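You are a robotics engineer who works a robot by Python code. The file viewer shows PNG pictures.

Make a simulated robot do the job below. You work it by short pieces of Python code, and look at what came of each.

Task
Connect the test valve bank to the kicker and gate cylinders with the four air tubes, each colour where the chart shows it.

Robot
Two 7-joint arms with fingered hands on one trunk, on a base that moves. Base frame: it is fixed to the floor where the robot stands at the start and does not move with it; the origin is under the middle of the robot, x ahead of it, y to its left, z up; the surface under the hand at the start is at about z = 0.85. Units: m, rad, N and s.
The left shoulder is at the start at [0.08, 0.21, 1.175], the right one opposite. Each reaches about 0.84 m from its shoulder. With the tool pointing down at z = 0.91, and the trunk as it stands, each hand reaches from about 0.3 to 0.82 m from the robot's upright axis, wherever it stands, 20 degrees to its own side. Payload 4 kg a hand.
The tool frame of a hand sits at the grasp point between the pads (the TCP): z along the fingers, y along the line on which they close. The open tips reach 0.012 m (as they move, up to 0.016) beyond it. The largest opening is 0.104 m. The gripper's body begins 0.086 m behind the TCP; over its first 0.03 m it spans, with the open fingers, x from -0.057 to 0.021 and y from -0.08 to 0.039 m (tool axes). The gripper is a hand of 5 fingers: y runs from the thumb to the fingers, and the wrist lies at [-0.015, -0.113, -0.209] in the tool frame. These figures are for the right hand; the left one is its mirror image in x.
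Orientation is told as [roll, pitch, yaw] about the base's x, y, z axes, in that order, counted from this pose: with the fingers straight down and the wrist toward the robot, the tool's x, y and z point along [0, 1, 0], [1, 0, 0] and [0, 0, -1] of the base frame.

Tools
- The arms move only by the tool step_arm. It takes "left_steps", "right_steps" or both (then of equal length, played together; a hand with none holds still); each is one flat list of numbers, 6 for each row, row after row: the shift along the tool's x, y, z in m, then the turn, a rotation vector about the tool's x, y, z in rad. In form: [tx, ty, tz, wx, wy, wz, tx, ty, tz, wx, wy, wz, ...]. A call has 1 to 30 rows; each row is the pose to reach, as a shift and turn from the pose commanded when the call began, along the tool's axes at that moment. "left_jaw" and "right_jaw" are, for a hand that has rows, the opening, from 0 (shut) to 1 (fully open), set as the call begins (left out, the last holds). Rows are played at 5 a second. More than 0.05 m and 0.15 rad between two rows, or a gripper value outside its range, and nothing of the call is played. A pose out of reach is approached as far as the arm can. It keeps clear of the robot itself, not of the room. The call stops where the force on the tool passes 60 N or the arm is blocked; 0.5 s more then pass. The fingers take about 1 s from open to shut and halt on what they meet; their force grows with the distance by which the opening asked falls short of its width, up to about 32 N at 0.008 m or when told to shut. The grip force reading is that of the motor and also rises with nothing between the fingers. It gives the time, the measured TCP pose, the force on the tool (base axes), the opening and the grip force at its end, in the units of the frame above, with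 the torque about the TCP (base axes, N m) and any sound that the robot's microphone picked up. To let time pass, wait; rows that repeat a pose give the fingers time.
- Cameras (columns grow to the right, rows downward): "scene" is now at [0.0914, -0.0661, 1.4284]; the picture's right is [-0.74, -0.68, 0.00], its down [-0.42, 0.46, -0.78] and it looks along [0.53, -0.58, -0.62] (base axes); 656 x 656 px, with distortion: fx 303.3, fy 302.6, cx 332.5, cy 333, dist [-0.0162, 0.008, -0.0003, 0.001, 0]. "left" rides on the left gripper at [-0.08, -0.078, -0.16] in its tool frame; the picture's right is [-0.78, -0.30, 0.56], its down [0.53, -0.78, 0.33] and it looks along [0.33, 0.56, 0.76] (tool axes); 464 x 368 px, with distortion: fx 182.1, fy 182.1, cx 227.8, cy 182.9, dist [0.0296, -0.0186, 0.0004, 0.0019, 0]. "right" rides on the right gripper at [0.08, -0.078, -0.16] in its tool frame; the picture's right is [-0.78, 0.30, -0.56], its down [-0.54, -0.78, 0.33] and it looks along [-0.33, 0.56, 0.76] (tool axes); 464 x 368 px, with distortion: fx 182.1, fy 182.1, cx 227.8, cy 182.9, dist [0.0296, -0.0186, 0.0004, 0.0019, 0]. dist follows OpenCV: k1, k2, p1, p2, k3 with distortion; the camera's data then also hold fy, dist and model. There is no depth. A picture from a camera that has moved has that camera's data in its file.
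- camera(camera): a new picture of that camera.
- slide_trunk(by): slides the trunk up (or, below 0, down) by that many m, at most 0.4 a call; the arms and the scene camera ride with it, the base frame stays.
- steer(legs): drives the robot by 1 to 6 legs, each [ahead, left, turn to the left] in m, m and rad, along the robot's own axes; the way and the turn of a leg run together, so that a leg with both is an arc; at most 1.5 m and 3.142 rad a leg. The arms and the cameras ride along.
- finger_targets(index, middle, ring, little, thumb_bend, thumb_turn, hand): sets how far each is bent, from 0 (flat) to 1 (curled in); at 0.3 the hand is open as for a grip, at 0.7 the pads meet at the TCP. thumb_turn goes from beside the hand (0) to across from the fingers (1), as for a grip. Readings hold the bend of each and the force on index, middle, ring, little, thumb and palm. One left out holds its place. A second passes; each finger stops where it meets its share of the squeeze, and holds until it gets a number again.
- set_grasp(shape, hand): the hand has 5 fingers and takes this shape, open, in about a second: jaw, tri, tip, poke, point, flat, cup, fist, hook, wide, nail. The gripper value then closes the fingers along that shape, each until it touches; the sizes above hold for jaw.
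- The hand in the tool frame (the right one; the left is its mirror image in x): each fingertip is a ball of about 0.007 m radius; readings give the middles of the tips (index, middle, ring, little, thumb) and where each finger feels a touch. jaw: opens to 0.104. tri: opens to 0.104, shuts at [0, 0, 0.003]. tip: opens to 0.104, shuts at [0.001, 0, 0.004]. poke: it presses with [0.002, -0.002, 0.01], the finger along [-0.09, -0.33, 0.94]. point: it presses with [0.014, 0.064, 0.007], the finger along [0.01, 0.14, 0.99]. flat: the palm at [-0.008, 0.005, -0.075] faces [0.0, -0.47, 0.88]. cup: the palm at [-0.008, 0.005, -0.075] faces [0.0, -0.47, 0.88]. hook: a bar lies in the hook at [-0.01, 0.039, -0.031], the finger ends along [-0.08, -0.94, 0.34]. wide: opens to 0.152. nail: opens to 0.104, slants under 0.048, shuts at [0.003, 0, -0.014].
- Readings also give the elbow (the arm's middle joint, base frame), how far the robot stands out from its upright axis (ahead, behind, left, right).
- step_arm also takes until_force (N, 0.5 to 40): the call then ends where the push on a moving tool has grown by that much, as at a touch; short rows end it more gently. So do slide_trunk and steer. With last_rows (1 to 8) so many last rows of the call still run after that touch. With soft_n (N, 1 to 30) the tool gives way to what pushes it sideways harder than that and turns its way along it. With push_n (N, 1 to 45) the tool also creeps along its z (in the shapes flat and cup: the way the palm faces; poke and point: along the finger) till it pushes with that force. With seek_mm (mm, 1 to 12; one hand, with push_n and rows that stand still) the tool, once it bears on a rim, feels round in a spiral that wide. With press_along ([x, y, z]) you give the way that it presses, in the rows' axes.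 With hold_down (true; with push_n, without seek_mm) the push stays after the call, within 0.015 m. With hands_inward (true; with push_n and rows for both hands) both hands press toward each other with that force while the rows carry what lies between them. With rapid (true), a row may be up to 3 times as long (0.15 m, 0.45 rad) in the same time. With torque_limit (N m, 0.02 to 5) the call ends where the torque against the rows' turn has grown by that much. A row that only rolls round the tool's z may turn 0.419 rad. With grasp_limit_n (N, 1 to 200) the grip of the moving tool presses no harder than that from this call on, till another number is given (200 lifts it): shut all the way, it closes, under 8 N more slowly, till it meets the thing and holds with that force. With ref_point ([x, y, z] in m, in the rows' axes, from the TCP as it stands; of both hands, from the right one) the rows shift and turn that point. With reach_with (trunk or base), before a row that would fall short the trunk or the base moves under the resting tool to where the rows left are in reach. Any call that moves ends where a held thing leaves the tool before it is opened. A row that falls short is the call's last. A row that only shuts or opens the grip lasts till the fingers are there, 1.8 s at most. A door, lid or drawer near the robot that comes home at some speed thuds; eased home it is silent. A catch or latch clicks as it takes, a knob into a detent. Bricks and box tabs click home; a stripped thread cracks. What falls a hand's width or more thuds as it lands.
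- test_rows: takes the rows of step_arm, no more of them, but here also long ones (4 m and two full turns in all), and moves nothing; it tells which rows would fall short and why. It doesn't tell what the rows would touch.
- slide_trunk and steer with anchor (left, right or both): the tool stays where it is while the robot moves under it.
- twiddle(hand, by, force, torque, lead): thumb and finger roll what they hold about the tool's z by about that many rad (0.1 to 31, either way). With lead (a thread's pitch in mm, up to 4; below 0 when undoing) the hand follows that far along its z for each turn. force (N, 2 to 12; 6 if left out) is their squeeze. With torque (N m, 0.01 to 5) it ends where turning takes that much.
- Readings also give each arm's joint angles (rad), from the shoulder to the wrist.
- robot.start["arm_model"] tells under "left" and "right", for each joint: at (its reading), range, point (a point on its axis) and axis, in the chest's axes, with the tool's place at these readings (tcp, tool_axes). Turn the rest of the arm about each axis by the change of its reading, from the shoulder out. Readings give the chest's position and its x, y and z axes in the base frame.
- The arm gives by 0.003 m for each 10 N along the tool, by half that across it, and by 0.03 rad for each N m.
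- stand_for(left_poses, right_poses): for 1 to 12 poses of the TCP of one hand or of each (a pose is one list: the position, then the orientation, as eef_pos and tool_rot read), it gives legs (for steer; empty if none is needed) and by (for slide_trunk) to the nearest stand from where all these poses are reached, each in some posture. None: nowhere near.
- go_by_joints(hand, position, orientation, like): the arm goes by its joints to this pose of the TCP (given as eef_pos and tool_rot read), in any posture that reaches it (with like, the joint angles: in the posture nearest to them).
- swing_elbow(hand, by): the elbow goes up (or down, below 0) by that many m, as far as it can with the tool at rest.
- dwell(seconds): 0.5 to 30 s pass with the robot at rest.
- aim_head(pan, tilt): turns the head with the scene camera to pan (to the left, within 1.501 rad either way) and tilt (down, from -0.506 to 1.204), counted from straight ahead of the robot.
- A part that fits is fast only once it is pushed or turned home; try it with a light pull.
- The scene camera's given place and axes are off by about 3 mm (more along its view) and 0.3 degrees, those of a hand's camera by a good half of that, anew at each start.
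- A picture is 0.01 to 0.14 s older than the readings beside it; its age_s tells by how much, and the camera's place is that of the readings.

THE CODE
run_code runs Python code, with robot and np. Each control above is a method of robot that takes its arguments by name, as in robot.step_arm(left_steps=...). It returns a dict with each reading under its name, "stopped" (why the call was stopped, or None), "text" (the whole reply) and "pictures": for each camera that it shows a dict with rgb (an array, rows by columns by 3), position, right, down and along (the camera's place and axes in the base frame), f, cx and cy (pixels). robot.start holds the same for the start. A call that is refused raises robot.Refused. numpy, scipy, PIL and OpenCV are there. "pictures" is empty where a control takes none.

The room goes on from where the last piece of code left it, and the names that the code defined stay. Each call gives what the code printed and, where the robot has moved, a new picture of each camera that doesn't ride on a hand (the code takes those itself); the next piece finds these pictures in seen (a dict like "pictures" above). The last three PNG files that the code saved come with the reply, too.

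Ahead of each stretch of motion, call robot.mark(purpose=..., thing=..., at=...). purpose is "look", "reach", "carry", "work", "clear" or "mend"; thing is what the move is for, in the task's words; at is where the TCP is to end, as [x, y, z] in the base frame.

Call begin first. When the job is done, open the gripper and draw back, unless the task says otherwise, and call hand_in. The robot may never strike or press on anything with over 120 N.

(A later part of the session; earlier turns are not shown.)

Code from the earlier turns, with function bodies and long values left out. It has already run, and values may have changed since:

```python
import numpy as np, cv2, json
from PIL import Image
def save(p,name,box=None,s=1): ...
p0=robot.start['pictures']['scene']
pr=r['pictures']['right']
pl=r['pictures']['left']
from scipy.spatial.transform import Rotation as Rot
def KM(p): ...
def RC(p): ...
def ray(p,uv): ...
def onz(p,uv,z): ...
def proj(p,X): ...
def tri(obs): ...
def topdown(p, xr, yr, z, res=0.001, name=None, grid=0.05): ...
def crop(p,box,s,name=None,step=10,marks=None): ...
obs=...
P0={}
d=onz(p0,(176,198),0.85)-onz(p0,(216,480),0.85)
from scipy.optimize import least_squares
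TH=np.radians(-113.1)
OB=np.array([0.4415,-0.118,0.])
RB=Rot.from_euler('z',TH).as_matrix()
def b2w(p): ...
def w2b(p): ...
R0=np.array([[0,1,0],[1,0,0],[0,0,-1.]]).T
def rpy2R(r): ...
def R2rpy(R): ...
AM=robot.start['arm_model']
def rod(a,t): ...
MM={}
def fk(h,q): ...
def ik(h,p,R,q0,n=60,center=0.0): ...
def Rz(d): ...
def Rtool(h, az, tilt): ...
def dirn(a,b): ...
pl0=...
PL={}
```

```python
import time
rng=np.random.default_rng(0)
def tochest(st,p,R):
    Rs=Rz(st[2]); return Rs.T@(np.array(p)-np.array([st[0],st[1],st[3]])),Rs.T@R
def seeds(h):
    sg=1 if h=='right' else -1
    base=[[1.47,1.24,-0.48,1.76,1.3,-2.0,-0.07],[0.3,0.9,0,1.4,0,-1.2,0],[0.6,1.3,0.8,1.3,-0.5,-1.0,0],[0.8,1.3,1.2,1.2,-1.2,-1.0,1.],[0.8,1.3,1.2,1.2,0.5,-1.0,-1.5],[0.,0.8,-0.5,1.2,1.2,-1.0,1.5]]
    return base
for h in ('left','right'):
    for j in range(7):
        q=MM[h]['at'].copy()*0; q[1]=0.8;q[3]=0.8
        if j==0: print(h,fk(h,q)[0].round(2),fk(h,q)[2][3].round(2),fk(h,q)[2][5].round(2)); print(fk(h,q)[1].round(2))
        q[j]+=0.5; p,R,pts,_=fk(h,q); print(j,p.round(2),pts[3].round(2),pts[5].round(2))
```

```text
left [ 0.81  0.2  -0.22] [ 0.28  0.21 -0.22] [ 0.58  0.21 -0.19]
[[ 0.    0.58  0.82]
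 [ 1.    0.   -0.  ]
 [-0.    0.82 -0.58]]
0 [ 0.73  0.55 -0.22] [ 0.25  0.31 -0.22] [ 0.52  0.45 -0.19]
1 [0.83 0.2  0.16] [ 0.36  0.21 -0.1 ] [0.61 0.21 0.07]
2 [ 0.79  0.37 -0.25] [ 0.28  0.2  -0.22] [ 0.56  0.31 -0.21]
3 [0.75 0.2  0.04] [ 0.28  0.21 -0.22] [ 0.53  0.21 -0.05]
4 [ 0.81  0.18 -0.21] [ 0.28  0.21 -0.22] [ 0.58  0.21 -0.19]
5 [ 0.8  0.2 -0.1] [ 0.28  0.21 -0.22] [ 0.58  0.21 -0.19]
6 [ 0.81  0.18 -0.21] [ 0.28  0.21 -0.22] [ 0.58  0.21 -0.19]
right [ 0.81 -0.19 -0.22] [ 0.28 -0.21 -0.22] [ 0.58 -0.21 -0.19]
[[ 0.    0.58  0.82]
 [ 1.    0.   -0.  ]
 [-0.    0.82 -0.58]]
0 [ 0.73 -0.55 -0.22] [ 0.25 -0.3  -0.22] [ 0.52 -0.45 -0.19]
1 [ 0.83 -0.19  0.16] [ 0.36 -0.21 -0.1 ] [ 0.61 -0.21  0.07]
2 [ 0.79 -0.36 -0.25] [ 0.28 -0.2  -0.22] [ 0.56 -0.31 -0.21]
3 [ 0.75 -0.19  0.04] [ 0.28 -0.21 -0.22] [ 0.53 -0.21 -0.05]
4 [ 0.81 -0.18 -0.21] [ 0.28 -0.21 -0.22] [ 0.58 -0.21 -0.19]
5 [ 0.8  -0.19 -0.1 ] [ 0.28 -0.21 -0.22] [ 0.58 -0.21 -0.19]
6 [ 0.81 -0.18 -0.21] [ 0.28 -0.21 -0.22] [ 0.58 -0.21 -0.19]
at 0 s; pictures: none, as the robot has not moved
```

```python
def best(h,st,p,R,N=10,allsol=False):
    pc,Rc=tochest(st,p,R);out=[]
    rg=MM[h]['rg']
    for i in range(N):
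        q0=np.array([rng.uniform(-0.8,1),rng.uniform(0.3,1.6),rng.uniform(-1.5,1.5),rng.uniform(0.6,2),rng.uniform(-2,2),rng.uniform(-1.5,1.5),rng.uniform(-2,2)])
        q,e,pts,mg=ik(h,pc,Rc,q0,n=40,center=0.3)
        if e<1e-3 and pts[3][2]+st[3]>0.95: out.append((mg,q,pts))
    out.sort(key=lambda a:-a[0])
    return out if allsol else (out[0] if out else None)
PORT={'GI':(0.1574,0.4243),'GO':(0.1574,0.5126),'KO':(0.1574,0.579),'KI':(0.1574,0.667),'D':(0.2765,0.481),'C':(0.2765,0.5225),'B':(0.2765,0.564),'A':(0.2765,0.606)}
t=time.time()
for st in [(-0.25,0.45,0,1.25),(-0.25,0.62,0,1.25),(-0.22,0.35,0,1.25)]:
    print('stand',st)
    for k in ['y1','w1','b1','r2']:
        for h,az,tl in [('right',0,45),('right',180,-25),('left',0,45),('left',180,-25)]:
            b=best(h,st,PL[k][0],Rtool(h,PL[k][1]+az,tl),N=6)
            print('  ',k,h,tl,None if b is None else (round(b[0],2),b[1].round(1)))
    for k in ['A','GI']:
        for h in ['right']:
          for phi in (0,45,90):
            for az,tl in [(180,-45),(0,65)]:
                b=best(h,st,np.r_[PORT[k],0.93],Rtool(h,phi+az,tl),N=6)
                print('  ',k,h,phi,tl,None if b is None else (round(b[0],2),b[1].round(1)))
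print(time.time()-t)
```

```text
stand (-0.25, 0.45, 0, 1.25)
   y1 right 45 (np.float64(0.73), array([-0.2, -0.1,  0.5,  1.8,  0.3, -0.8, -1.3]))
   y1 right -25 (np.float64(0.73), array([-0.8,  1.2,  1.8,  1.2,  1. ,  1.2, -0.8]))
   y1 left 45 (np.float64(0.39), array([-0.6,  1. , -0.5,  0.4,  1.4, -0.9, -2.4]))
   y1 left -25 None
   w1 right 45 (np.float64(1.02), array([-0.2,  0.4,  0.4,  1.2,  0.6, -1. , -2. ]))
   w1 right -25 (np.float64(0.53), array([-0.7,  1. ,  0.9,  0.6, -1.5, -1.4,  2.3]))
   w1 left 45 (np.float64(0.72), array([-0.2,  0.8, -0.7,  0.8, -2.1,  0.6,  1.4]))
   w1 left -25 None
   b1 right 45 None
   b1 right -25 (np.float64(0.49), array([-0.2,  0.9, -0.3,  0.5,  0. , -0.7,  1. ]))
   b1 left 45 None
   b1 left -25 None
   r2 right 45 None
   r2 right -25 None
   r2 left 45 None
   r2 left -25 None
   A right 0 -45 (np.float64(0.26), array([-0.9,  1.3, -2. ,  0.3, -2.1,  1.7, -0. ]))
   A right 0 65 (np.float64(1.13), array([-0.1,  0.4, -0.9,  1.4, -0.2, -0.6, -0.7]))
   A right 45 -45 (np.float64(0.83), array([-1. ,  0.5,  0.2,  1.3, -0.9, -1.2,  2. ]))
   A right 45 65 (np.float64(1.12), array([ 0.2,  0.7, -1.1,  1.2, -1.4,  0.8,  0.6]))
   A right 90 -45 (np.float64(1.17), array([ 0.1,  0.6, -1. ,  1.4,  0.3, -0.8,  1.2]))
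   A right 90 65 None
   GI right 0 -45 (np.float64(0.22), array([-0.4,  1.6, -2.3,  1.6, -1.9,  1.8,  0.8]))
   GI right 0 65 (np.float64(0.5), array([-1.2, -0.5,  0.5,  2.1,  0.1, -0.4, -1.2]))
   GI right 45 -45 (np.float64(0.5), array([-0.9, -0.2,  0.1,  2.1, -0.7, -1.2,  1.9]))
   GI right 45 65 (np.float64(0.59), array([ 1.3,  0.8, -1.9,  1.7, -1.2,  0.9,  0.5]))
   GI right 90 -45 (np.float64(0.53), array([ 1.3,  0.8, -2. ,  2. ,  0.5, -0.6,  1.3]))
   GI right 90 65 (np.float64(0.46), array([ 0.6,  1.2, -1.8,  1.1, -0.6,  1.5, -0.1]))
stand (-0.25, 0.62, 0, 1.25)
   y1 right 45 (np.float64(0.98), array([ 0.9,  0.2, -0. ,  1.5,  0.7, -1. , -1.9]))
   y1 right -25 (np.float64(0.91), array([-0.3,  1. ,  1.6,  1.1,  1.3,  1.1, -1.1]))
   y1 left 45 None
   y1 left -25 None
   w1 right 45 (np.float64(0.92), array([ 0.9,  0.7, -1. ,  1.1,  1.4, -0.9, -2.1]))
   w1 right -25 (np.float64(0.84), array([-0.6,  1.2,  1.7,  0.9,  1.1,  0.9, -1.2]))
   w1 left 45 None
   w1 left -25 None
   b1 right 45 None
   b1 right -25 (np.float64(0.65), array([ 0.4,  1. , -1. ,  0.7,  0.7, -0.7,  0.8]))
   b1 left 45 None
   b1 left -25 None
   r2 right 45 None
   r2 right -25 None
   r2 left 45 None
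   r2 left -25 None
   A right 0 -45 (np.float64(0.48), array([-1.4,  0.7,  1. ,  1.3, -1.5, -1.4,  2.3]))
   A right 0 65 (np.float64(0.81), array([ 0.1,  0. , -0.4,  1.8,  0.6, -0.7, -1.9]))
   A right 45 -45 (np.float64(0.82), array([-0.4,  0.2, -0.2,  1.7, -0.5, -1.1,  1.7]))
   A right 45 65 (np.float64(1.0), array([ 0.8,  0.9, -1.6,  1.3, -0.9,  0.9,  0.3]))
   A right 90 -45 (np.float64(0.94), array([ 0.6,  0.4, -0.8,  1.6,  0.7, -1. ,  0.5]))
   A right 90 65 None
   GI right 0 -45 (np.float64(0.53), array([ 0.8, -0.5, -1.1,  2. , -1.2, -1.2,  2.1]))
   GI right 0 65 (np.float64(0.17), array([-1.4,  0.6,  2.4,  2. , -2.3,  1.8,  0.2]))
   GI right 45 -45 (np.float64(0.34), array([-0.5, -0.5,  0.4,  2.2, -0. , -0.8,  1.3]))
   GI right 45 65 (np.float64(0.47), array([ 1.4,  1.3, -2.1,  1.5, -0.4,  1.1, -0.1]))
   GI right 90 -45 (np.float64(0.68), array([-1.2, -0.5,  1.4,  1.9,  1.2, -1.2,  0.1]))
   GI right 90 65 (np.float64(0.14), array([ 0.8,  1.3, -1.9,  0.9, -0.6,  1.9, -0.4]))
stand (-0.22, 0.35, 0, 1.25)
   y1 right 45 (np.float64(0.63), array([-0.5, -0.3,  0.3,  1.9, -0.3, -0.8, -0.6]))
   y1 right -25 (np.float64(0.63), array([-1. ,  1.2,  1.8,  1.2,  1.1,  1.4, -0.6]))
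   y1 left 45 (np.float64(1.0), array([-0. ,  0.8, -1.2,  1. , -1.6,  0.8,  1. ]))
   y1 left -25 (np.float64(0.59), array([-1.1,  0.7, -0. ,  1. , -0.7, -1.4,  2. ]))
   w1 right 45 (np.float64(1.19), array([ 0.5,  0.7, -1.4,  1.3,  0.5, -0.5, -0.8]))
   w1 right -25 (np.float64(0.29), array([-0.4,  1.3, -1.9,  0.3, -2. ,  1.6, -0.3]))
   w1 left 45 (np.float64(1.08), array([ 0.1,  0.6, -0.7,  1.1,  1. , -0.8, -1.8]))
   w1 left -25 (np.float64(0.52), array([-0.9,  1. ,  0.8,  0.6, -1.4, -1.3,  2.2]))
   b1 right 45 None
   b1 right -25 (np.float64(0.4), array([-0.3,  1. , -0.6,  0.4,  0. , -0.7,  1.4]))
   b1 left 45 (np.float64(0.56), array([-0.6,  0.9,  0.4,  0.6, -1.2, -0.8,  0.1]))
   b1 left -25 None
   r2 right 45 (np.float64(0.22), array([0.2, 1.2, 2.1, 0.3, 2.3, 0.9, 0.4]))
   r2 right -25 None
   r2 left 45 None
   r2 left -25 None
   A right 0 -45 None
   A right 0 65 (np.float64(1.15), array([-0.3,  0.9, -1.4,  1.2, -0.3, -0.8,  0.1]))
   A right 45 -45 (np.float64(0.75), array([-1.1,  0.8,  0.1,  0.9, -0.9, -1.2,  2.2]))
   A right 45 65 (np.float64(1.02), array([-0.1,  0.8, -1.1,  1.1, -1.4,  0.6,  0.7]))
   A right 90 -45 (np.float64(1.18), array([-0.5,  0.6, -0.4,  1.2,  0. , -0.8,  1.3]))
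   A right 90 65 None
   GI right 0 -45 (np.float64(0.16), array([-1.7,  0.6,  0.8,  1.3,  1.7,  1.8, -0.6]))
   GI right 0 65 (np.float64(0.6), array([-0.2, -0.3, -0.6,  2. , -0.3, -0.5, -1.1]))
   GI right 45 -45 (np.float64(0.51), array([-0.6,  0.1, -0.6,  1.9,  2.3,  1.5, -1. ]))
   GI right 45 65 (np.float64(0.73), array([-0.9, -0. ,  0.6,  1.8, -2. ,  1.3,  0.6]))
   GI right 90 -45 (np.float64(0.56), array([-0.7, -0.1,  0.1,  2. ,  0.2, -0.9,  0.8]))
   GI right 90 65 (np.float64(0.55), array([ 0.4,  0.9, -1.5,  1.2, -1. ,  1.5,  0.1]))
19.596243858337402
at 0 s; pictures: none, as the robot has not moved
```

```python
S=robot.start; LOG=[]
def upd(r):
    global S
    if 'right_eef_pos' in r: S=r
    if r.get('stopped'): print('STOPPED:',r['stopped'])
    return r
def stand():
    x,y,h=S['robot x, y, heading']; p=w2b([x,y,0]); return (p[0],p[1],np.degrees(h-TH),S['chest position'][2])
def arcleg(tx,ty,th):
    x,y,h,_=stand(); d=(Rz(h).T@np.array([tx-x,ty-y,0]))[:2]; t=np.radians(th-h)
    if abs(t)>1e-3:
        d=(Rz(-np.degrees(t)/2)[:2,:2]@d)*(t/2)/np.sin(t/2)
    return [float(d[0]),float(d[1]),float(t)]
leg=arcleg(-0.22,0.36,0); print(leg)
robot.mark(purpose='reach',thing='air tubes',at=list(b2w([0.13,-0.11,1.12])))
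upd(robot.aim_head(pan=-0.1,tilt=0.85))
r=upd(robot.steer(legs=[[v*0.5 for v in leg]])); print(stand()); print(r['text'])
p1=robot.camera(camera='scene')['pictures']['scene']
p1l=robot.camera(camera='left')['pictures']['left']; p1r=robot.camera(camera='right')['pictures']['right']
save(p1l,'a.png',s=2); save(p1r,'b.png',s=2)
```

```text
[0.6117526051058363, 0.8095528845444374, -1.9709673840055868]
(np.float64(-0.298863519206244), np.float64(-0.12769352719562177), np.float64(57.752276990362475), 1.1755)
t: 4.9
left_eef_pos: [0.7199, -0.2339, 1.1371]
left_tool_rot: [0.001, 0.003, -0.963]
left_wrist_force: [-0.1, -1.0, -0.1]
left_wrist_torque: [0.02, 0.0, 0.05]
left_gripper_width: 0.1036
left_grasp_force: 0.1
left_shape: jaw
left_bend: [0.3, 0.3, 0.3, 0.3, 0.3, 0.97]
left_finger forces: [0.1, 0.1, 0.1, 0.1, 0.1, 0.0]
left_fingertips: [[-0.0056, 0.0581, 0.0026], [0.0115, 0.0594, 0.0039], [0.0276, 0.0597, -0.0007], [0.0429, 0.057, -0.019], [0.0, -0.059, 0.002]]
left_joint angles: [-0.754, 1.299, 0.248, 1.421, -0.667, -2.014, 0.11]
left_elbow: [0.6086, -0.0195, 1.0782]
right_eef_pos: [0.2484, -0.3491, 1.1189]
right_tool_rot: [0.001, 0.003, -0.965]
right_wrist_force: [0.7, -0.9, -0.5]
right_wrist_torque: [-0.01, 0.0, 0.03]
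right_gripper_width: 0.1034
right_grasp_force: 0.2
right_shape: jaw
right_bend: [0.3, 0.3, 0.3, 0.3, 0.3, 0.97]
right_finger forces: [0.0, 0.1, 0.1, 0.1, 0.1, 0.0]
right_fingertips: [[0.0057, 0.0578, 0.0027], [-0.0111, 0.0594, 0.004], [-0.0278, 0.0594, 0.0003], [-0.0428, 0.057, -0.0186], [0.0001, -0.0584, 0.0015]]
right_joint angles: [1.468, 1.243, -0.48, 1.756, 1.3, -2.014, -0.066]
right_elbow: [0.094, -0.1515, 1.0602]
trunk travel left (down, up): [-0.55, 0.29]
robot x, y, heading: [0.4413, 0.207, -0.966]
stands out: [0.601, 0.27, 0.3, 0.553]
chest position: [0.4387, 0.2042, 1.1755]
chest axes: [[0.5699, -0.8217, -0.0025], [0.8217, 0.5699, 0.0015], [0.0002, -0.0029, 1.0]]
head pan, tilt: [-0.099, 0.852]
at 5 s; pictures: scene, a.png, b.png
```

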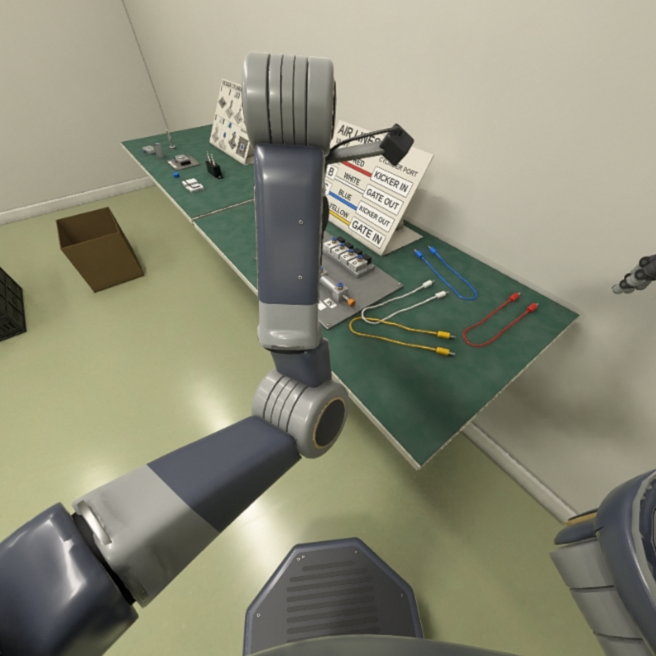

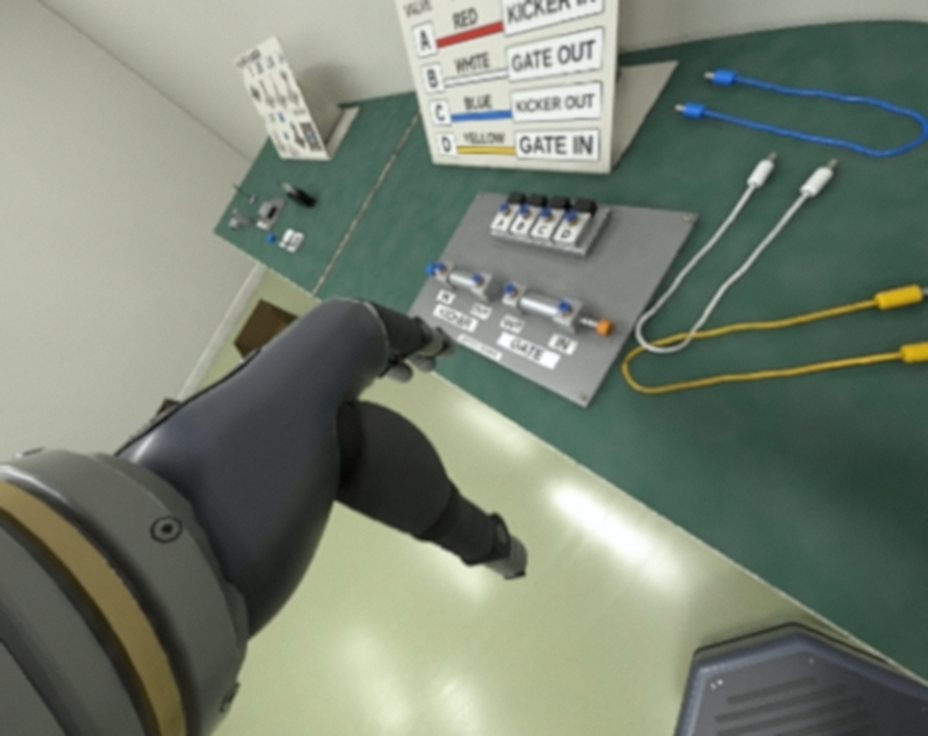

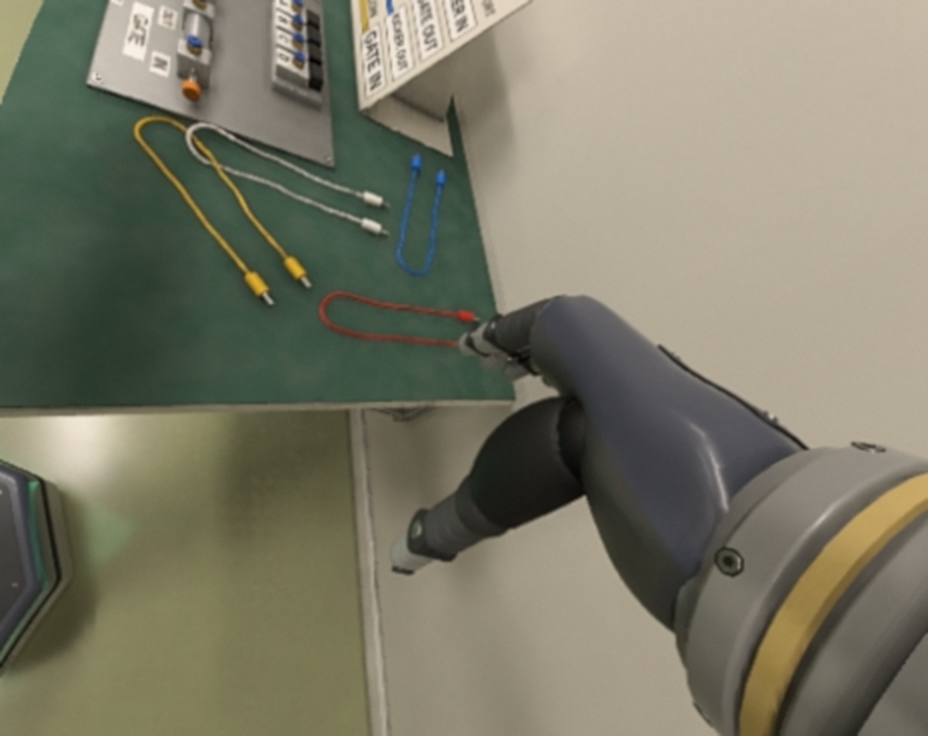

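```python
leg=arcleg(-0.22,0.35,0); print(leg)
r=upd(robot.steer(legs=[leg])); print(stand())
r=upd(robot.slide_trunk(by=0.06)); print(stand())
def pics():
    return [robot.camera(camera=c)['pictures'][c] for c in ('scene','left','right')]
p2,p2l,p2r=pics()
save(p2l,'a.png',s=2); save(p2r,'b.png',s=2)
```

```text
[0.312820295152358, 0.3968010902378846, -1.0079673840055867]
(np.float64(-0.21793293669093838), np.float64(0.3490860139066923), np.float64(0.5137932567932314), 1.1747)
(np.float64(-0.21788018825286656), np.float64(0.34921722976808484), np.float64(0.5137932567932314), 1.234)
at 10 s; pictures: scene, a.png, b.png
```

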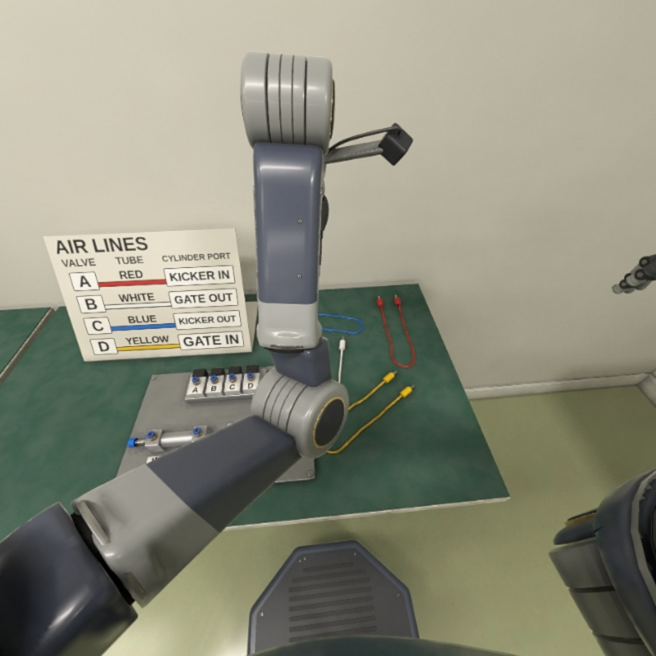

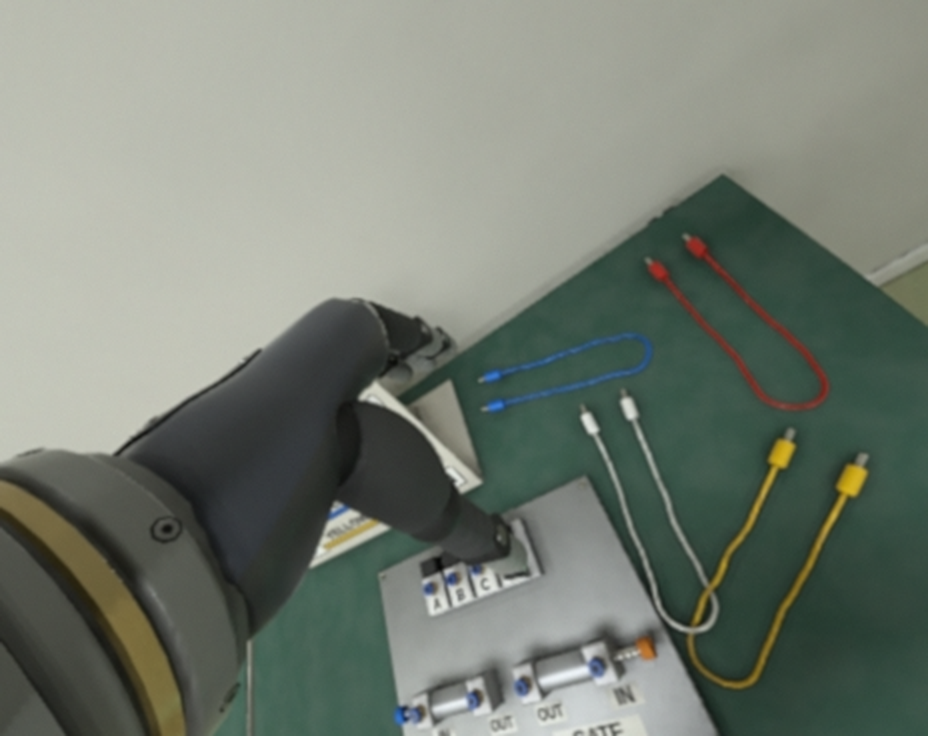

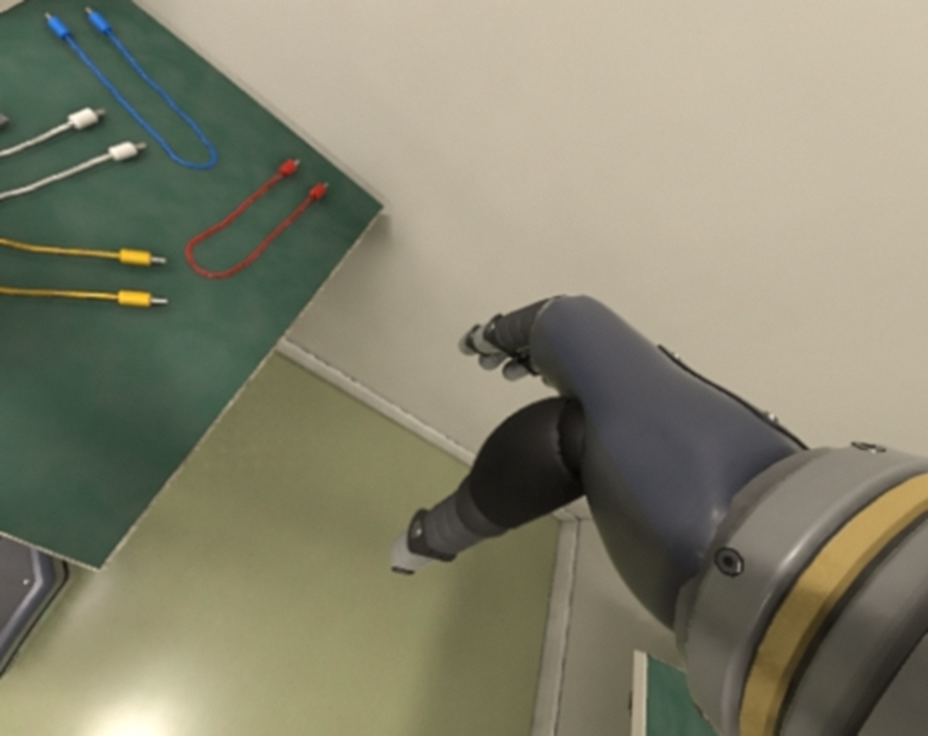

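```python
from scipy.spatial.transform import Slerp, RotationSpline
from scipy.interpolate import PchipInterpolator, CubicSpline
def Bp(p):
    q=dict(p); q['position']=w2b(p['position'])
    for k in ('right','down','along'): q[k]=np.array(p[k])@RB
    return q
def pose(h,s=None):
    s=s or S
    return w2b(s[h+'_eef_pos']),RB.T@rpy2R(s[h+'_tool_rot'])
ALL=[]
def pics(cams=('scene','left','right')):
    out=[]
    for c in cams:
        r=robot.camera(camera=c); p=Bp(r['pictures'][c]); p['cam']=c; p['S']=S; out.append(p); ALL.append(p)
    return out
def nm(p,c): q=Bp(p); q['cam']=c; return q
V={'s0':nm(p0,'scene'),'r0':nm(pr,'right'),'l0':nm(pl,'left'),'s1':nm(p1,'scene'),'l1':nm(p1l,'left'),'r1':nm(p1r,'right'),'s2':nm(p2,'scene'),'l2':nm(p2l,'left'),'r2':nm(p2r,'right')}
def path(start,wps,dp=0.04,dr=0.125,ease=True):
    P=[start[0]]+[np.array(w[0],float) for w in wps]; Rs=[start[1]]+[w[1] for w in wps]
    c=[0]
    for i in range(1,len(P)):
        c.append(c[-1]+max(np.linalg.norm(P[i]-P[i-1])/dp,Rot.from_matrix(Rs[i]@Rs[i-1].T).magnitude()/dr,1e-3))
    c=np.array(c); fp=PchipInterpolator(c,np.array(P)); sl=Slerp(c,Rot.from_matrix(np.array(Rs)))
    s=np.linspace(0,c[-1],400); pp=fp(s); rr=sl(s)
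    ds=np.maximum(np.linalg.norm(np.diff(pp,axis=0),axis=1)/dp,(rr[1:]*rr[:-1].inv()).magnitude()/dr)+1e-9
    L=np.r_[0,np.cumsum(ds)]
    if ease and L[-1]>2:
        n=int(np.ceil(L[-1]+1)); w=np.ones(n); w[0]=w[-1]=0.5
    else:
        n=max(1,int(np.ceil(L[-1]))); w=np.ones(n)
    t=np.clip(np.interp(np.cumsum(w)/w.sum()*L[-1],L,s),0,c[-1])
    return [(fp(x),sl(x).as_matrix()) for x in t]
def rows(start,ps):
    out=[]
    for p,R in ps: out+=list(start[1].T@(p-start[0]))+list(Rot.from_matrix(start[1].T@R).as_rotvec())
    return [float(v) for v in out]
def chest():
    A=np.array(S['chest axes']); 
    hd=S['robot x, y, heading'][2]
    if abs(np.arctan2(A[0,1],A[0,0])-hd)<0.1 and abs(np.arctan2(A[1,0],A[0,0])-hd)>0.1: A=A.T
    return w2b(S['chest position']),RB.T@A
def simik(h,ps,q=None,every=3,center=0.1):
    c,A=chest(); q=np.array(S[h+'_joint angles']) if q is None else q
    for i,(p,R) in enumerate(ps):
        q,e,pts,mg=ik(h,A.T@(p-c),A.T@R,q,n=20,center=center)
        if every and (i%every==0 or i==len(ps)-1 or e>2e-3): print(i,'err %.4f mg %.2f'%(e,mg),q.round(2),'elb',(A@pts[3]+c).round(2),'wr',(A@pts[5]+c).round(2))
    return q
def brief(h='right'):
    p,R=pose(h)
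    print(h,'t',S['t'],'pos',p.round(4),'z-axis',R[:,2].round(3),'F',(np.array(S[h+'_wrist_force'])@RB).round(1),'T',(np.array(S[h+'_wrist_torque'])@RB).round(2),'w',S[h+'_gripper_width'],'g',S[h+'_grasp_force'],'ff',S[h+'_finger forces'],'q',S[h+'_joint angles'],'elb',w2b(S[h+'_elbow']).round(2))
    for l in S['text'].split('\n'):
        if l.split(':')[0] not in S: print('   |',l)
def test(h,ps):
    print(robot.test_rows(**{h+'_steps':rows(pose(h),ps)})['text'])
def go(h,ps,**kw):
    r=upd(robot.step_arm(**{h+'_steps':rows(pose(h),ps)},**kw)); brief(h); return r
def mark(pu,th,p): robot.mark(purpose=pu,thing=th,at=[float(v) for v in b2w(p)])
print(pose('left'),chest())
RL=Rz(-10)@R0
psL=path(pose('left'),[((0.27,0.62,1.10),Rz(5)@R0),((0.12,0.90,0.92),RL)])
print(len(psL)); simik('left',psL); test('left',psL)
```

```text
(array([0.30652882, 0.33198032, 1.1974    ]), array([[-0.00595532,  0.9999742 , -0.0040178 ],
       [ 0.99997777,  0.0059673 ,  0.00297607],
       [ 0.00299997, -0.00399999, -0.9999875 ]])) (array([-0.21508411,  0.34877911,  1.234     ]), array([[ 1.00002759, -0.00548796,  0.0021631 ],
       [ 0.00548796,  1.00002759, -0.00201271],
       [-0.0022    ,  0.002     ,  1.        ]]))
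18
0 err 0.0000 mg 0.10 [-0.88  1.33  0.48  1.46 -0.89 -1.91 -0.05] elb [0.04 0.33 1.15] wr [0.19 0.36 1.4 ]
3 err 0.0000 mg 0.37 [-1.01  1.49  0.97  1.72 -1.2  -1.64 -0.53] elb [0.01 0.3  1.2 ] wr [0.18 0.48 1.37]
6 err 0.0000 mg 0.51 [-0.86  1.61  1.23  1.89 -1.19 -1.5  -0.92] elb [0.04 0.32 1.24] wr [0.16 0.58 1.33]
9 err 0.0000 mg 0.45 [-0.53  1.62  1.42  1.93 -1.03 -1.55 -1.34] elb [0.11 0.39 1.24] wr [0.14 0.69 1.28]
12 err 0.0000 mg 0.37 [-0.13  1.58  1.62  1.84 -0.93 -1.64 -1.75] elb [0.16 0.5  1.24] wr [0.1  0.8  1.22]
15 err 0.0000 mg 0.30 [ 0.25  1.47  1.73  1.63 -0.88 -1.71 -2.04] elb [0.16 0.62 1.21] wr [0.04 0.89 1.16]
17 err 0.0000 mg 0.28 [ 0.43  1.4   1.76  1.48 -0.87 -1.72 -2.14] elb [0.14 0.67 1.19] wr [0.01 0.93 1.13]
every row is in reach
left fingertips at the last pose, as now bent (base frame): [[1.187, -0.627, 0.917], [1.2, -0.637, 0.916], [1.214, -0.647, 0.92], [1.228, -0.653, 0.939], [1.256, -0.532, 0.918]]
at 10 s; pictures: scene
```

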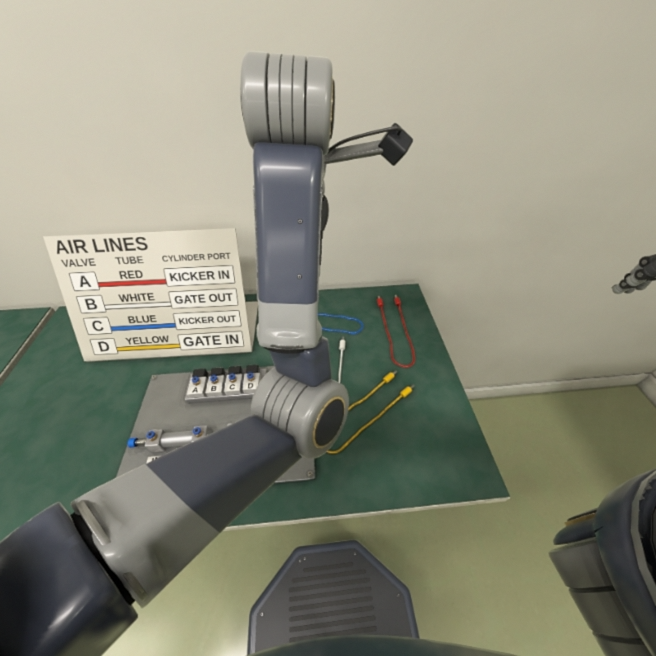

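```python
def Rrpy(r,p,y): return rpy2R(np.radians([r,p,y]))
PARK=(np.array([0.13,0.89,0.94]),Rrpy(0,-20,-15))
mark('clear','test valve bank',PARK[0])
go('left',path(pose('left'),[((0.24,0.68,1.04),Rrpy(0,-12,-5))]))
V['l3'],=pics(('left',))
go('left',path(pose('left'),[PARK]))
V['s4'],V['l4'],V['r4']=pics()
save(V['l3'],'a.png',s=2); save(V['l4'],'b.png',s=2); crop(V['s4'],(110,270,440,490),3.5,'c.png',step=20)
```

```text
left t 13.0 pos [0.2405 0.6794 1.041 ] z-axis [ 0.208 -0.023 -0.978] F [ 1.  -0.5  0.4] T [-0.01 -0.   -0.02] w 0.1036 g 0.1 ff [0.0, 0.0, 0.0, 0.0, 0.0, 0.1] q [-0.403, 1.042, 1.288, 2.084, -0.274, -1.899, -1.213] elb [0.09 0.45 1.08]
left t 15.0 pos [0.1279 0.8913 0.9413] z-axis [ 0.329 -0.088 -0.94 ] F [-0.7  0.2 -0.2] T [ 0.02 -0.04  0.  ] w 0.1036 g 0.1 ff [0.1, 0.0, 0.0, 0.0, 0.1, 0.1] q [0.595, 1.393, 1.868, 1.435, -0.719, -1.972, -2.314] elb [0.12 0.71 1.19]
at 15 s; pictures: scene, a.png, b.png, c.png
```

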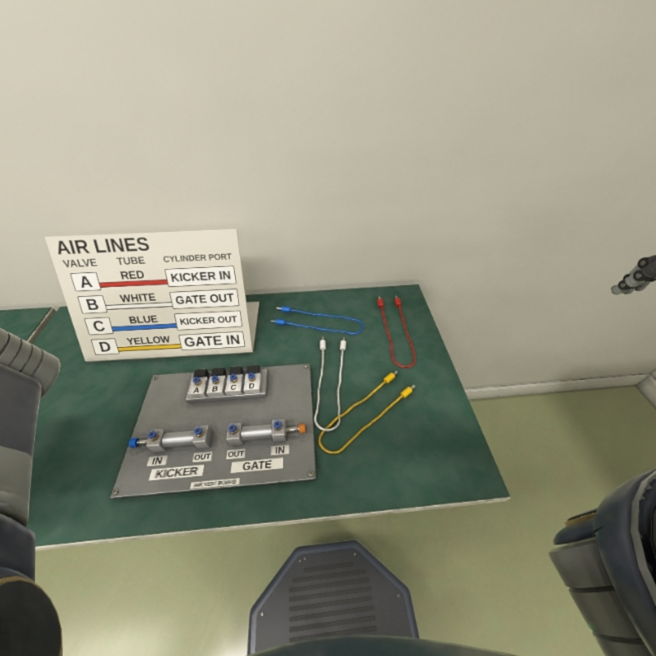

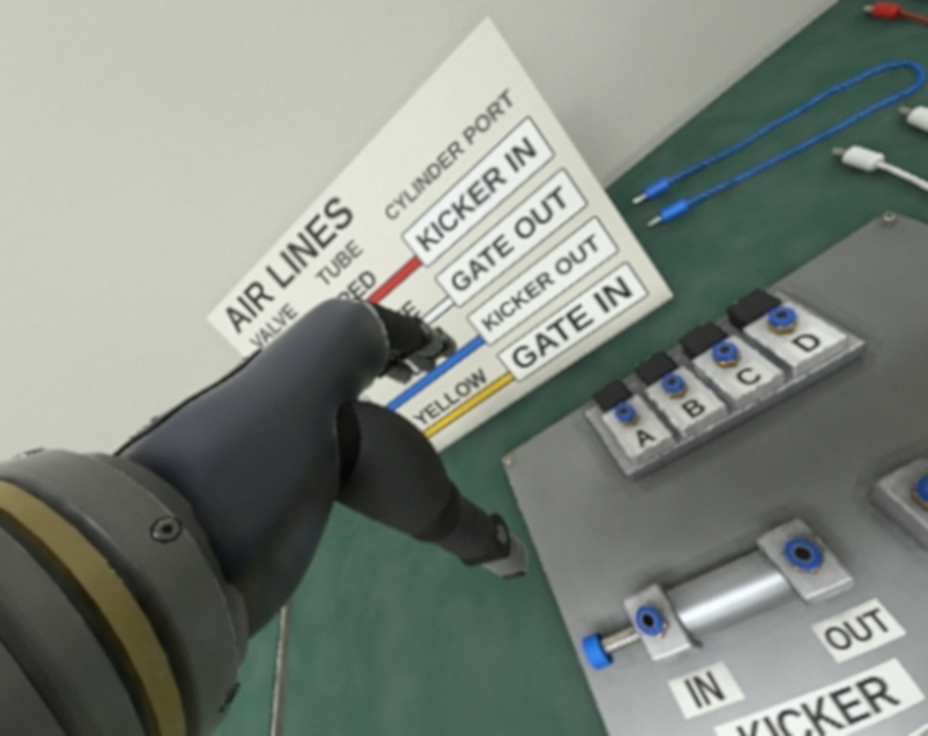

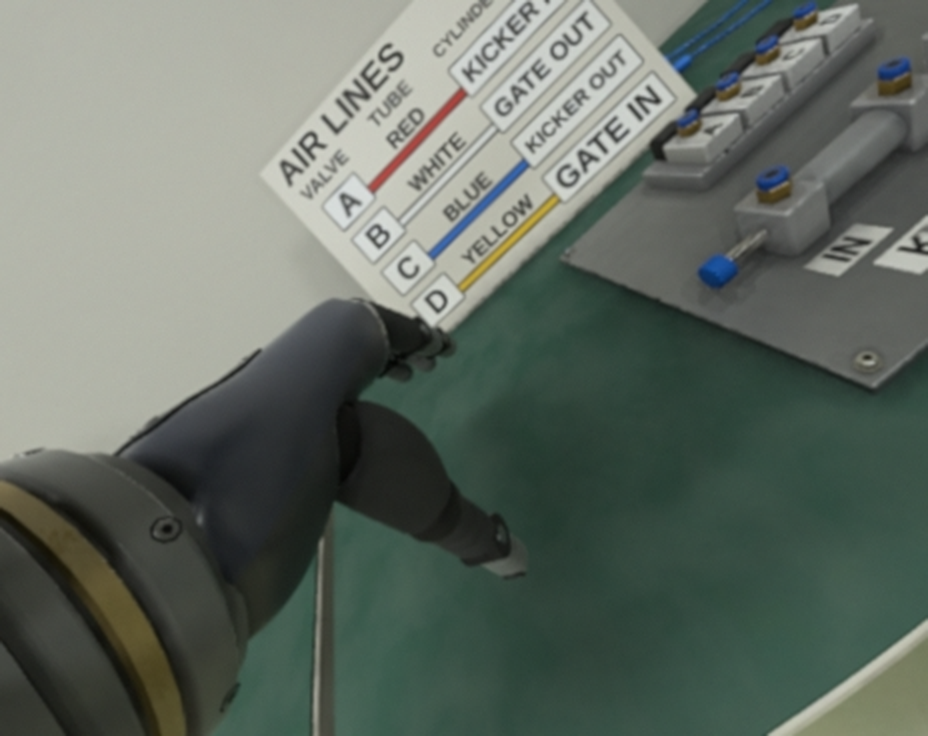

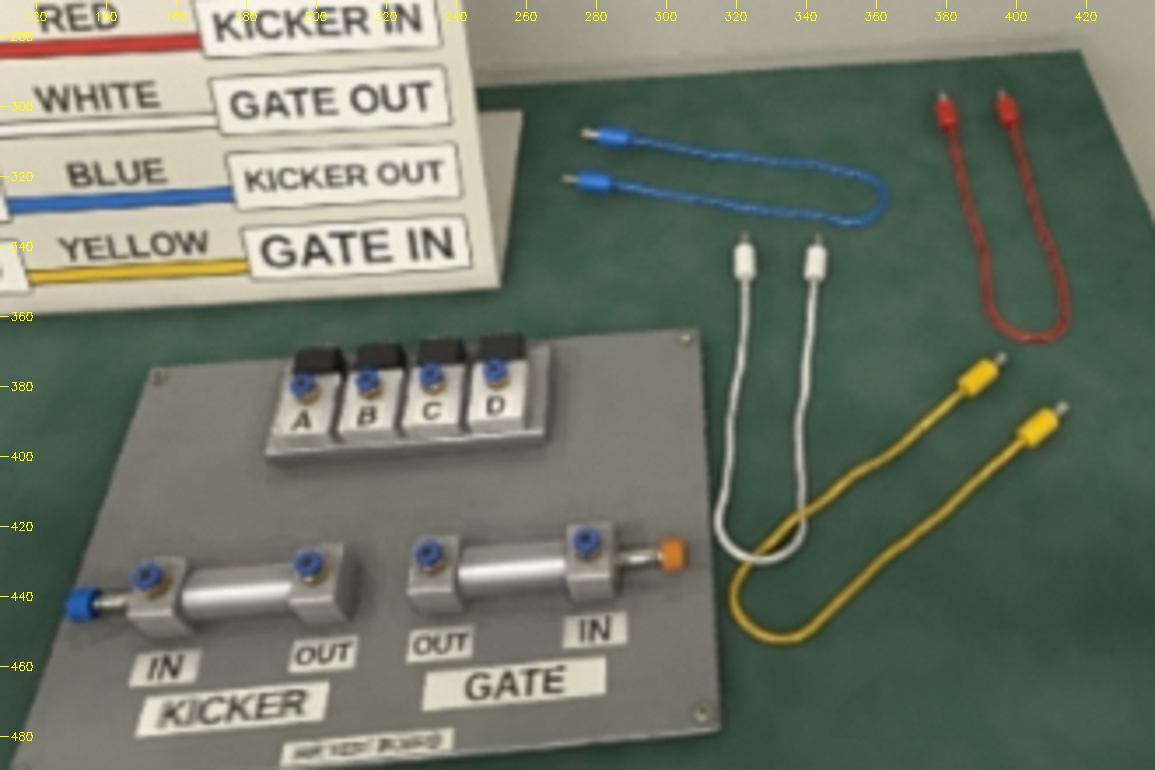

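```python
def blueness(rgb):
    a=rgb.astype(float); return (a[...,2]-0.5*(a[...,0]+a[...,1]))
def patch(p,X,half,s=8):
    u,v=proj(p,X)[0]
    M=np.array([[1/s,0,u-half],[0,1/s,v-half]]); n=int(2*half*s)
    return cv2.warpAffine(p['rgb'],M,(n,n),flags=cv2.INTER_CUBIC|cv2.WARP_INVERSE_MAP),np.array([u-half,v-half]),s
def collar(p,X):
    uv=proj(p,X)[0]; H,W=p['rgb'].shape[:2]
    rp=np.linalg.norm(proj(p,np.array(X)+0.008*np.array(p['right']))[0]-uv)
    if not(rp<uv[0]<W-rp and rp<uv[1]<H-rp): return None
    half=rp*2+2; im,o,s=patch(p,X,half); b=blueness(im)
    n=im.shape[0]; yy,xx=np.mgrid[:n,:n]; near=np.hypot(xx-n/2,yy-n/2)<(rp*1.2+1)*s
    mx=np.percentile(b[near],97)
    if mx<25: return None
    m=(b>mx*0.5).astype(np.uint8)
    k,lab=cv2.connectedComponents(m); ids,cn=np.unique(lab[near&(m>0)],return_counts=True); m=(lab==ids[np.argmax(cn)]).astype(np.uint8)
    hull=cv2.convexHull(cv2.findNonZero(m)); M=cv2.moments(hull); c=np.array([M['m10'],M['m01']])/M['m00']
    im=im.copy(); cv2.polylines(im,[hull],True,(255,255,0),1); cv2.drawMarker(im,tuple(int(x) for x in c),(255,0,255),cv2.MARKER_CROSS,8,1)
    return o+c/s,cv2.resize(im,(110,110))
OBS={}; sheet=[]
for vn in V:
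    row=[]
    for k in PORT:
        c=collar(V[vn],np.r_[PORT[k],0.906])
        if c is None: row.append(np.zeros((110,110,3),np.uint8)); continue
        OBS[(vn,k)]=c[0]; cv2.putText(c[1],vn+k,(2,12),0,0.45,(0,255,0),1); row.append(c[1])
    if any(r.any() for r in row): sheet.append(np.hstack(row))
Image.fromarray(np.vstack(sheet)).save('a.png')
```

```text
at 15 s; pictures: a.png
```

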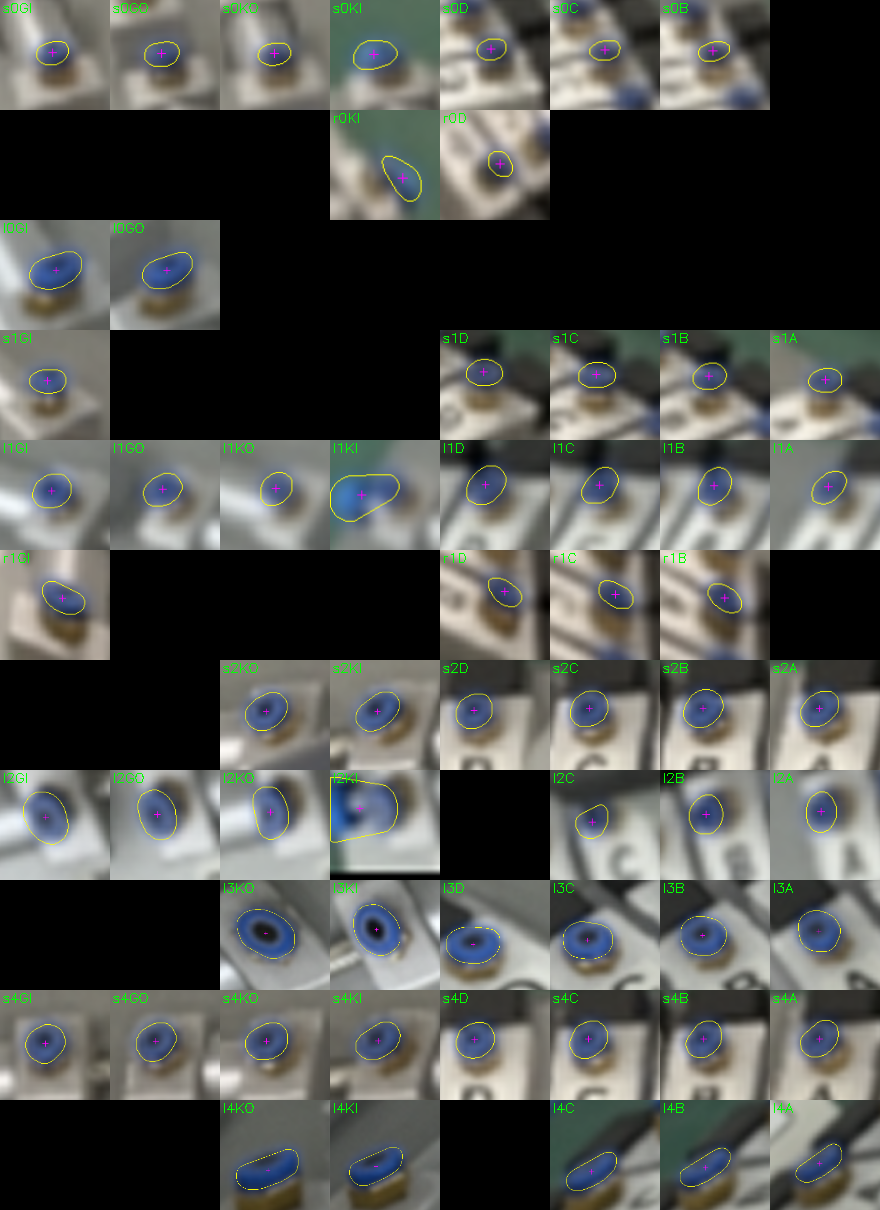

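```python
for k in [('s0','KI'),('r0','KI'),('l1','KI'),('l2','KI'),('l2','C')]: OBS.pop(k,None)
for k in ['GI','GO','KO','D','C','B','A']: OBS[('r0',k)]=np.array(obs[k][1][1])
CE={c:np.zeros(6) for c in ('scene','left','right')}
def corr(p,e=None):
    e=CE[p['cam']] if e is None else e
    R=RC(p); q=dict(p); q['position']=np.array(p['position'])+R.T@e[:3]
    R2=Rot.from_rotvec(e[3:]).as_matrix()@R; q['right'],q['down'],q['along']=R2; return q
FE={k:np.r_[PORT[k],0.906] for k in PORT}
def bundle(verbose=True):
    global CE,FE,VE
    names=sorted({k for _,k in OBS}); views=sorted({v for v,_ in OBS}); cams=list(CE)
    byv={v:[k for (vv,k) in OBS if vv==v] for v in views}
    def un(x):
        return {c:x[6*i:6*i+6] for i,c in enumerate(cams)},{v:x[18+6*i:24+6*i] for i,v in enumerate(views)},{k:x[18+6*len(views)+3*i:21+6*len(views)+3*i] for i,k in enumerate(names)}
    def res(x,det=False):
        ce,ve,fe=un(x); r=[];D={}
        for v in views:
            p=corr(V[v],ce[V[v]['cam']]+ve[v]); d=proj(p,[fe[k] for k in byv[v]])-np.array([OBS[(v,k)] for k in byv[v]])
            D[v]=d; r.append(d.ravel()/0.25); r.append(ve[v]/np.r_[[0.0004]*3,[0.0012]*3])
        for c in cams: r.append(ce[c]/(np.r_[0.003,0.003,0.004,[0.005]*3]*(1 if c=='scene' else 0.6)))
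        z=np.array([fe[k][2] for k in PORT]); r.append((z[:4]-z[:4].mean())/0.0002); r.append((z[4:]-z[4:].mean())/0.0002)
        return D if det else np.concatenate(r)
    x0=np.r_[np.concatenate([CE[c] for c in cams]),np.zeros(6*len(views)),np.concatenate([FE[k] for k in names])]
    s=least_squares(res,x0,loss='soft_l1',f_scale=2,x_scale=0.001)
    CE,VE,fe=un(s.x); FE.update(fe); cov=np.linalg.inv(s.jac.T@s.jac); sd=un(np.sqrt(np.diag(cov)))
    if verbose:
        for c in cams: print(c,(CE[c]*1000).round(1),(sd[0][c]*1000).round(1))
        for k in names: print(k,FE[k].round(4),(sd[2][k]*1000).round(1))
        for v,d in res(s.x,True).items(): print(v,'rms %.2f'%np.sqrt((d**2).mean()),(VE[v]*1000).round(1))
bundle()
```

```text
scene [ 0.5  1.6  0.9  0.4 -1.1 -1. ] [1.8 1.9 1.8 2.2 2.4 2. ]
left [-0.4  0.9  0.7  1.9 -1.1  1.7] [1.2 1.1 1.3 1.5 1.9 1.4]
right [ 0.   1.9 -1.4  1.9 -1.1  2.5] [1.4 1.5 1.7 2.2 2.1 2.2]
A [0.2794 0.6079 0.9037] [0.7 0.8 1.5]
B [0.2792 0.5678 0.9038] [0.7 0.8 1.5]
C [0.2791 0.5279 0.9038] [0.7 0.8 1.5]
D [0.2788 0.4877 0.9037] [0.6 0.8 1.5]
GI [0.1582 0.4275 0.9029] [0.6 0.7 1.5]
GO [0.1586 0.5159 0.903 ] [0.7 0.8 1.5]
KI [0.1595 0.67   0.903 ] [0.8 0.9 1.5]
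KO [0.159  0.5816 0.9029] [0.7 0.8 1.5]
l0 rms 0.06 [ 0.1  0.1  0.   0.2 -0.3 -0.6]
l1 rms 0.09 [ 0.1  0.   0.   0.2 -0.2 -0.1]
l2 rms 0.06 [ 0.1  0.1 -0.1  0.5 -0.4  0.1]
l3 rms 0.11 [-0.1  0.1  0.2 -0.1  0.4 -0.2]
l4 rms 0.10 [-0.1 -0.2 -0.2 -0.5  0.3  1. ]
r0 rms 0.17 [ 0.2 -0.  -0.1 -0.3 -0.9 -0.5]
r1 rms 0.08 [-0.2  0.1  0.   0.6  0.7  0.9]
s0 rms 0.12 [ 0.  -0.  -0.  -0.5 -0.2  0.1]
s1 rms 0.11 [-0.   0.   0.   0.3  0.1 -0. ]
s2 rms 0.10 [ 0.   0.   0.   0.1 -0.1  0. ]
s4 rms 0.09 [-0.   0.  -0.   0.1  0.1 -0.2]
at 15 s; pictures: none, as the robot has not moved
```

```python
def ortho(p,c,az,z,half=0.04,res=0.0002,grid=True):
    # picture: up = azimuth az
    d=Rz(az)[:,0]; l=Rz(az)[:,1]; n=int(2*half/res); t=half-np.arange(n)*res
    X=np.array([c[0],c[1],z])+t[:,None,None]*d+t[None,:,None]*l
    uv=proj(corr(p),X.reshape(-1,3)).astype(np.float32).reshape(n,n,2)
    im=np.ascontiguousarray(cv2.remap(p['rgb'],uv[...,0],uv[...,1],cv2.INTER_CUBIC))
    if grid:
        for a in np.arange(-half,half+1e-9,0.01):
            for b in np.arange(-half,half+1e-9,0.01):
                cv2.drawMarker(im,(int(round((half-a)/res)),int(round((half-b)/res))),(255,255,255) if abs(a)+abs(b)<1e-6 else (255,0,255),cv2.MARKER_CROSS,5,1)
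    return im
def sheet(ims,name,cols=3):
    ims=list(ims)
    while len(ims)%cols: ims.append(np.zeros_like(ims[0]))
    Image.fromarray(np.vstack([np.hstack(ims[i:i+cols]) for i in range(0,len(ims),cols)])).save(name)
sheet([ortho(V[v],PL['y1'][0],-58,0.858) for v in ('r0','r1','r2','l2','s4','s1')],'a.png')
sheet([ortho(V[v],(0.535,0.118),3,0.858,half=0.05,res=0.00025) for v in ('s0','s1','r2','l2','s4','l3')],'b.png')
Image.fromarray(topdown(corr(V['s4']),(-0.02,0.66),(-0.05,0.8),0.854,res=0.0008)).save('c.png')
```

```text
at 15 s; pictures: a.png, b.png, c.png
```

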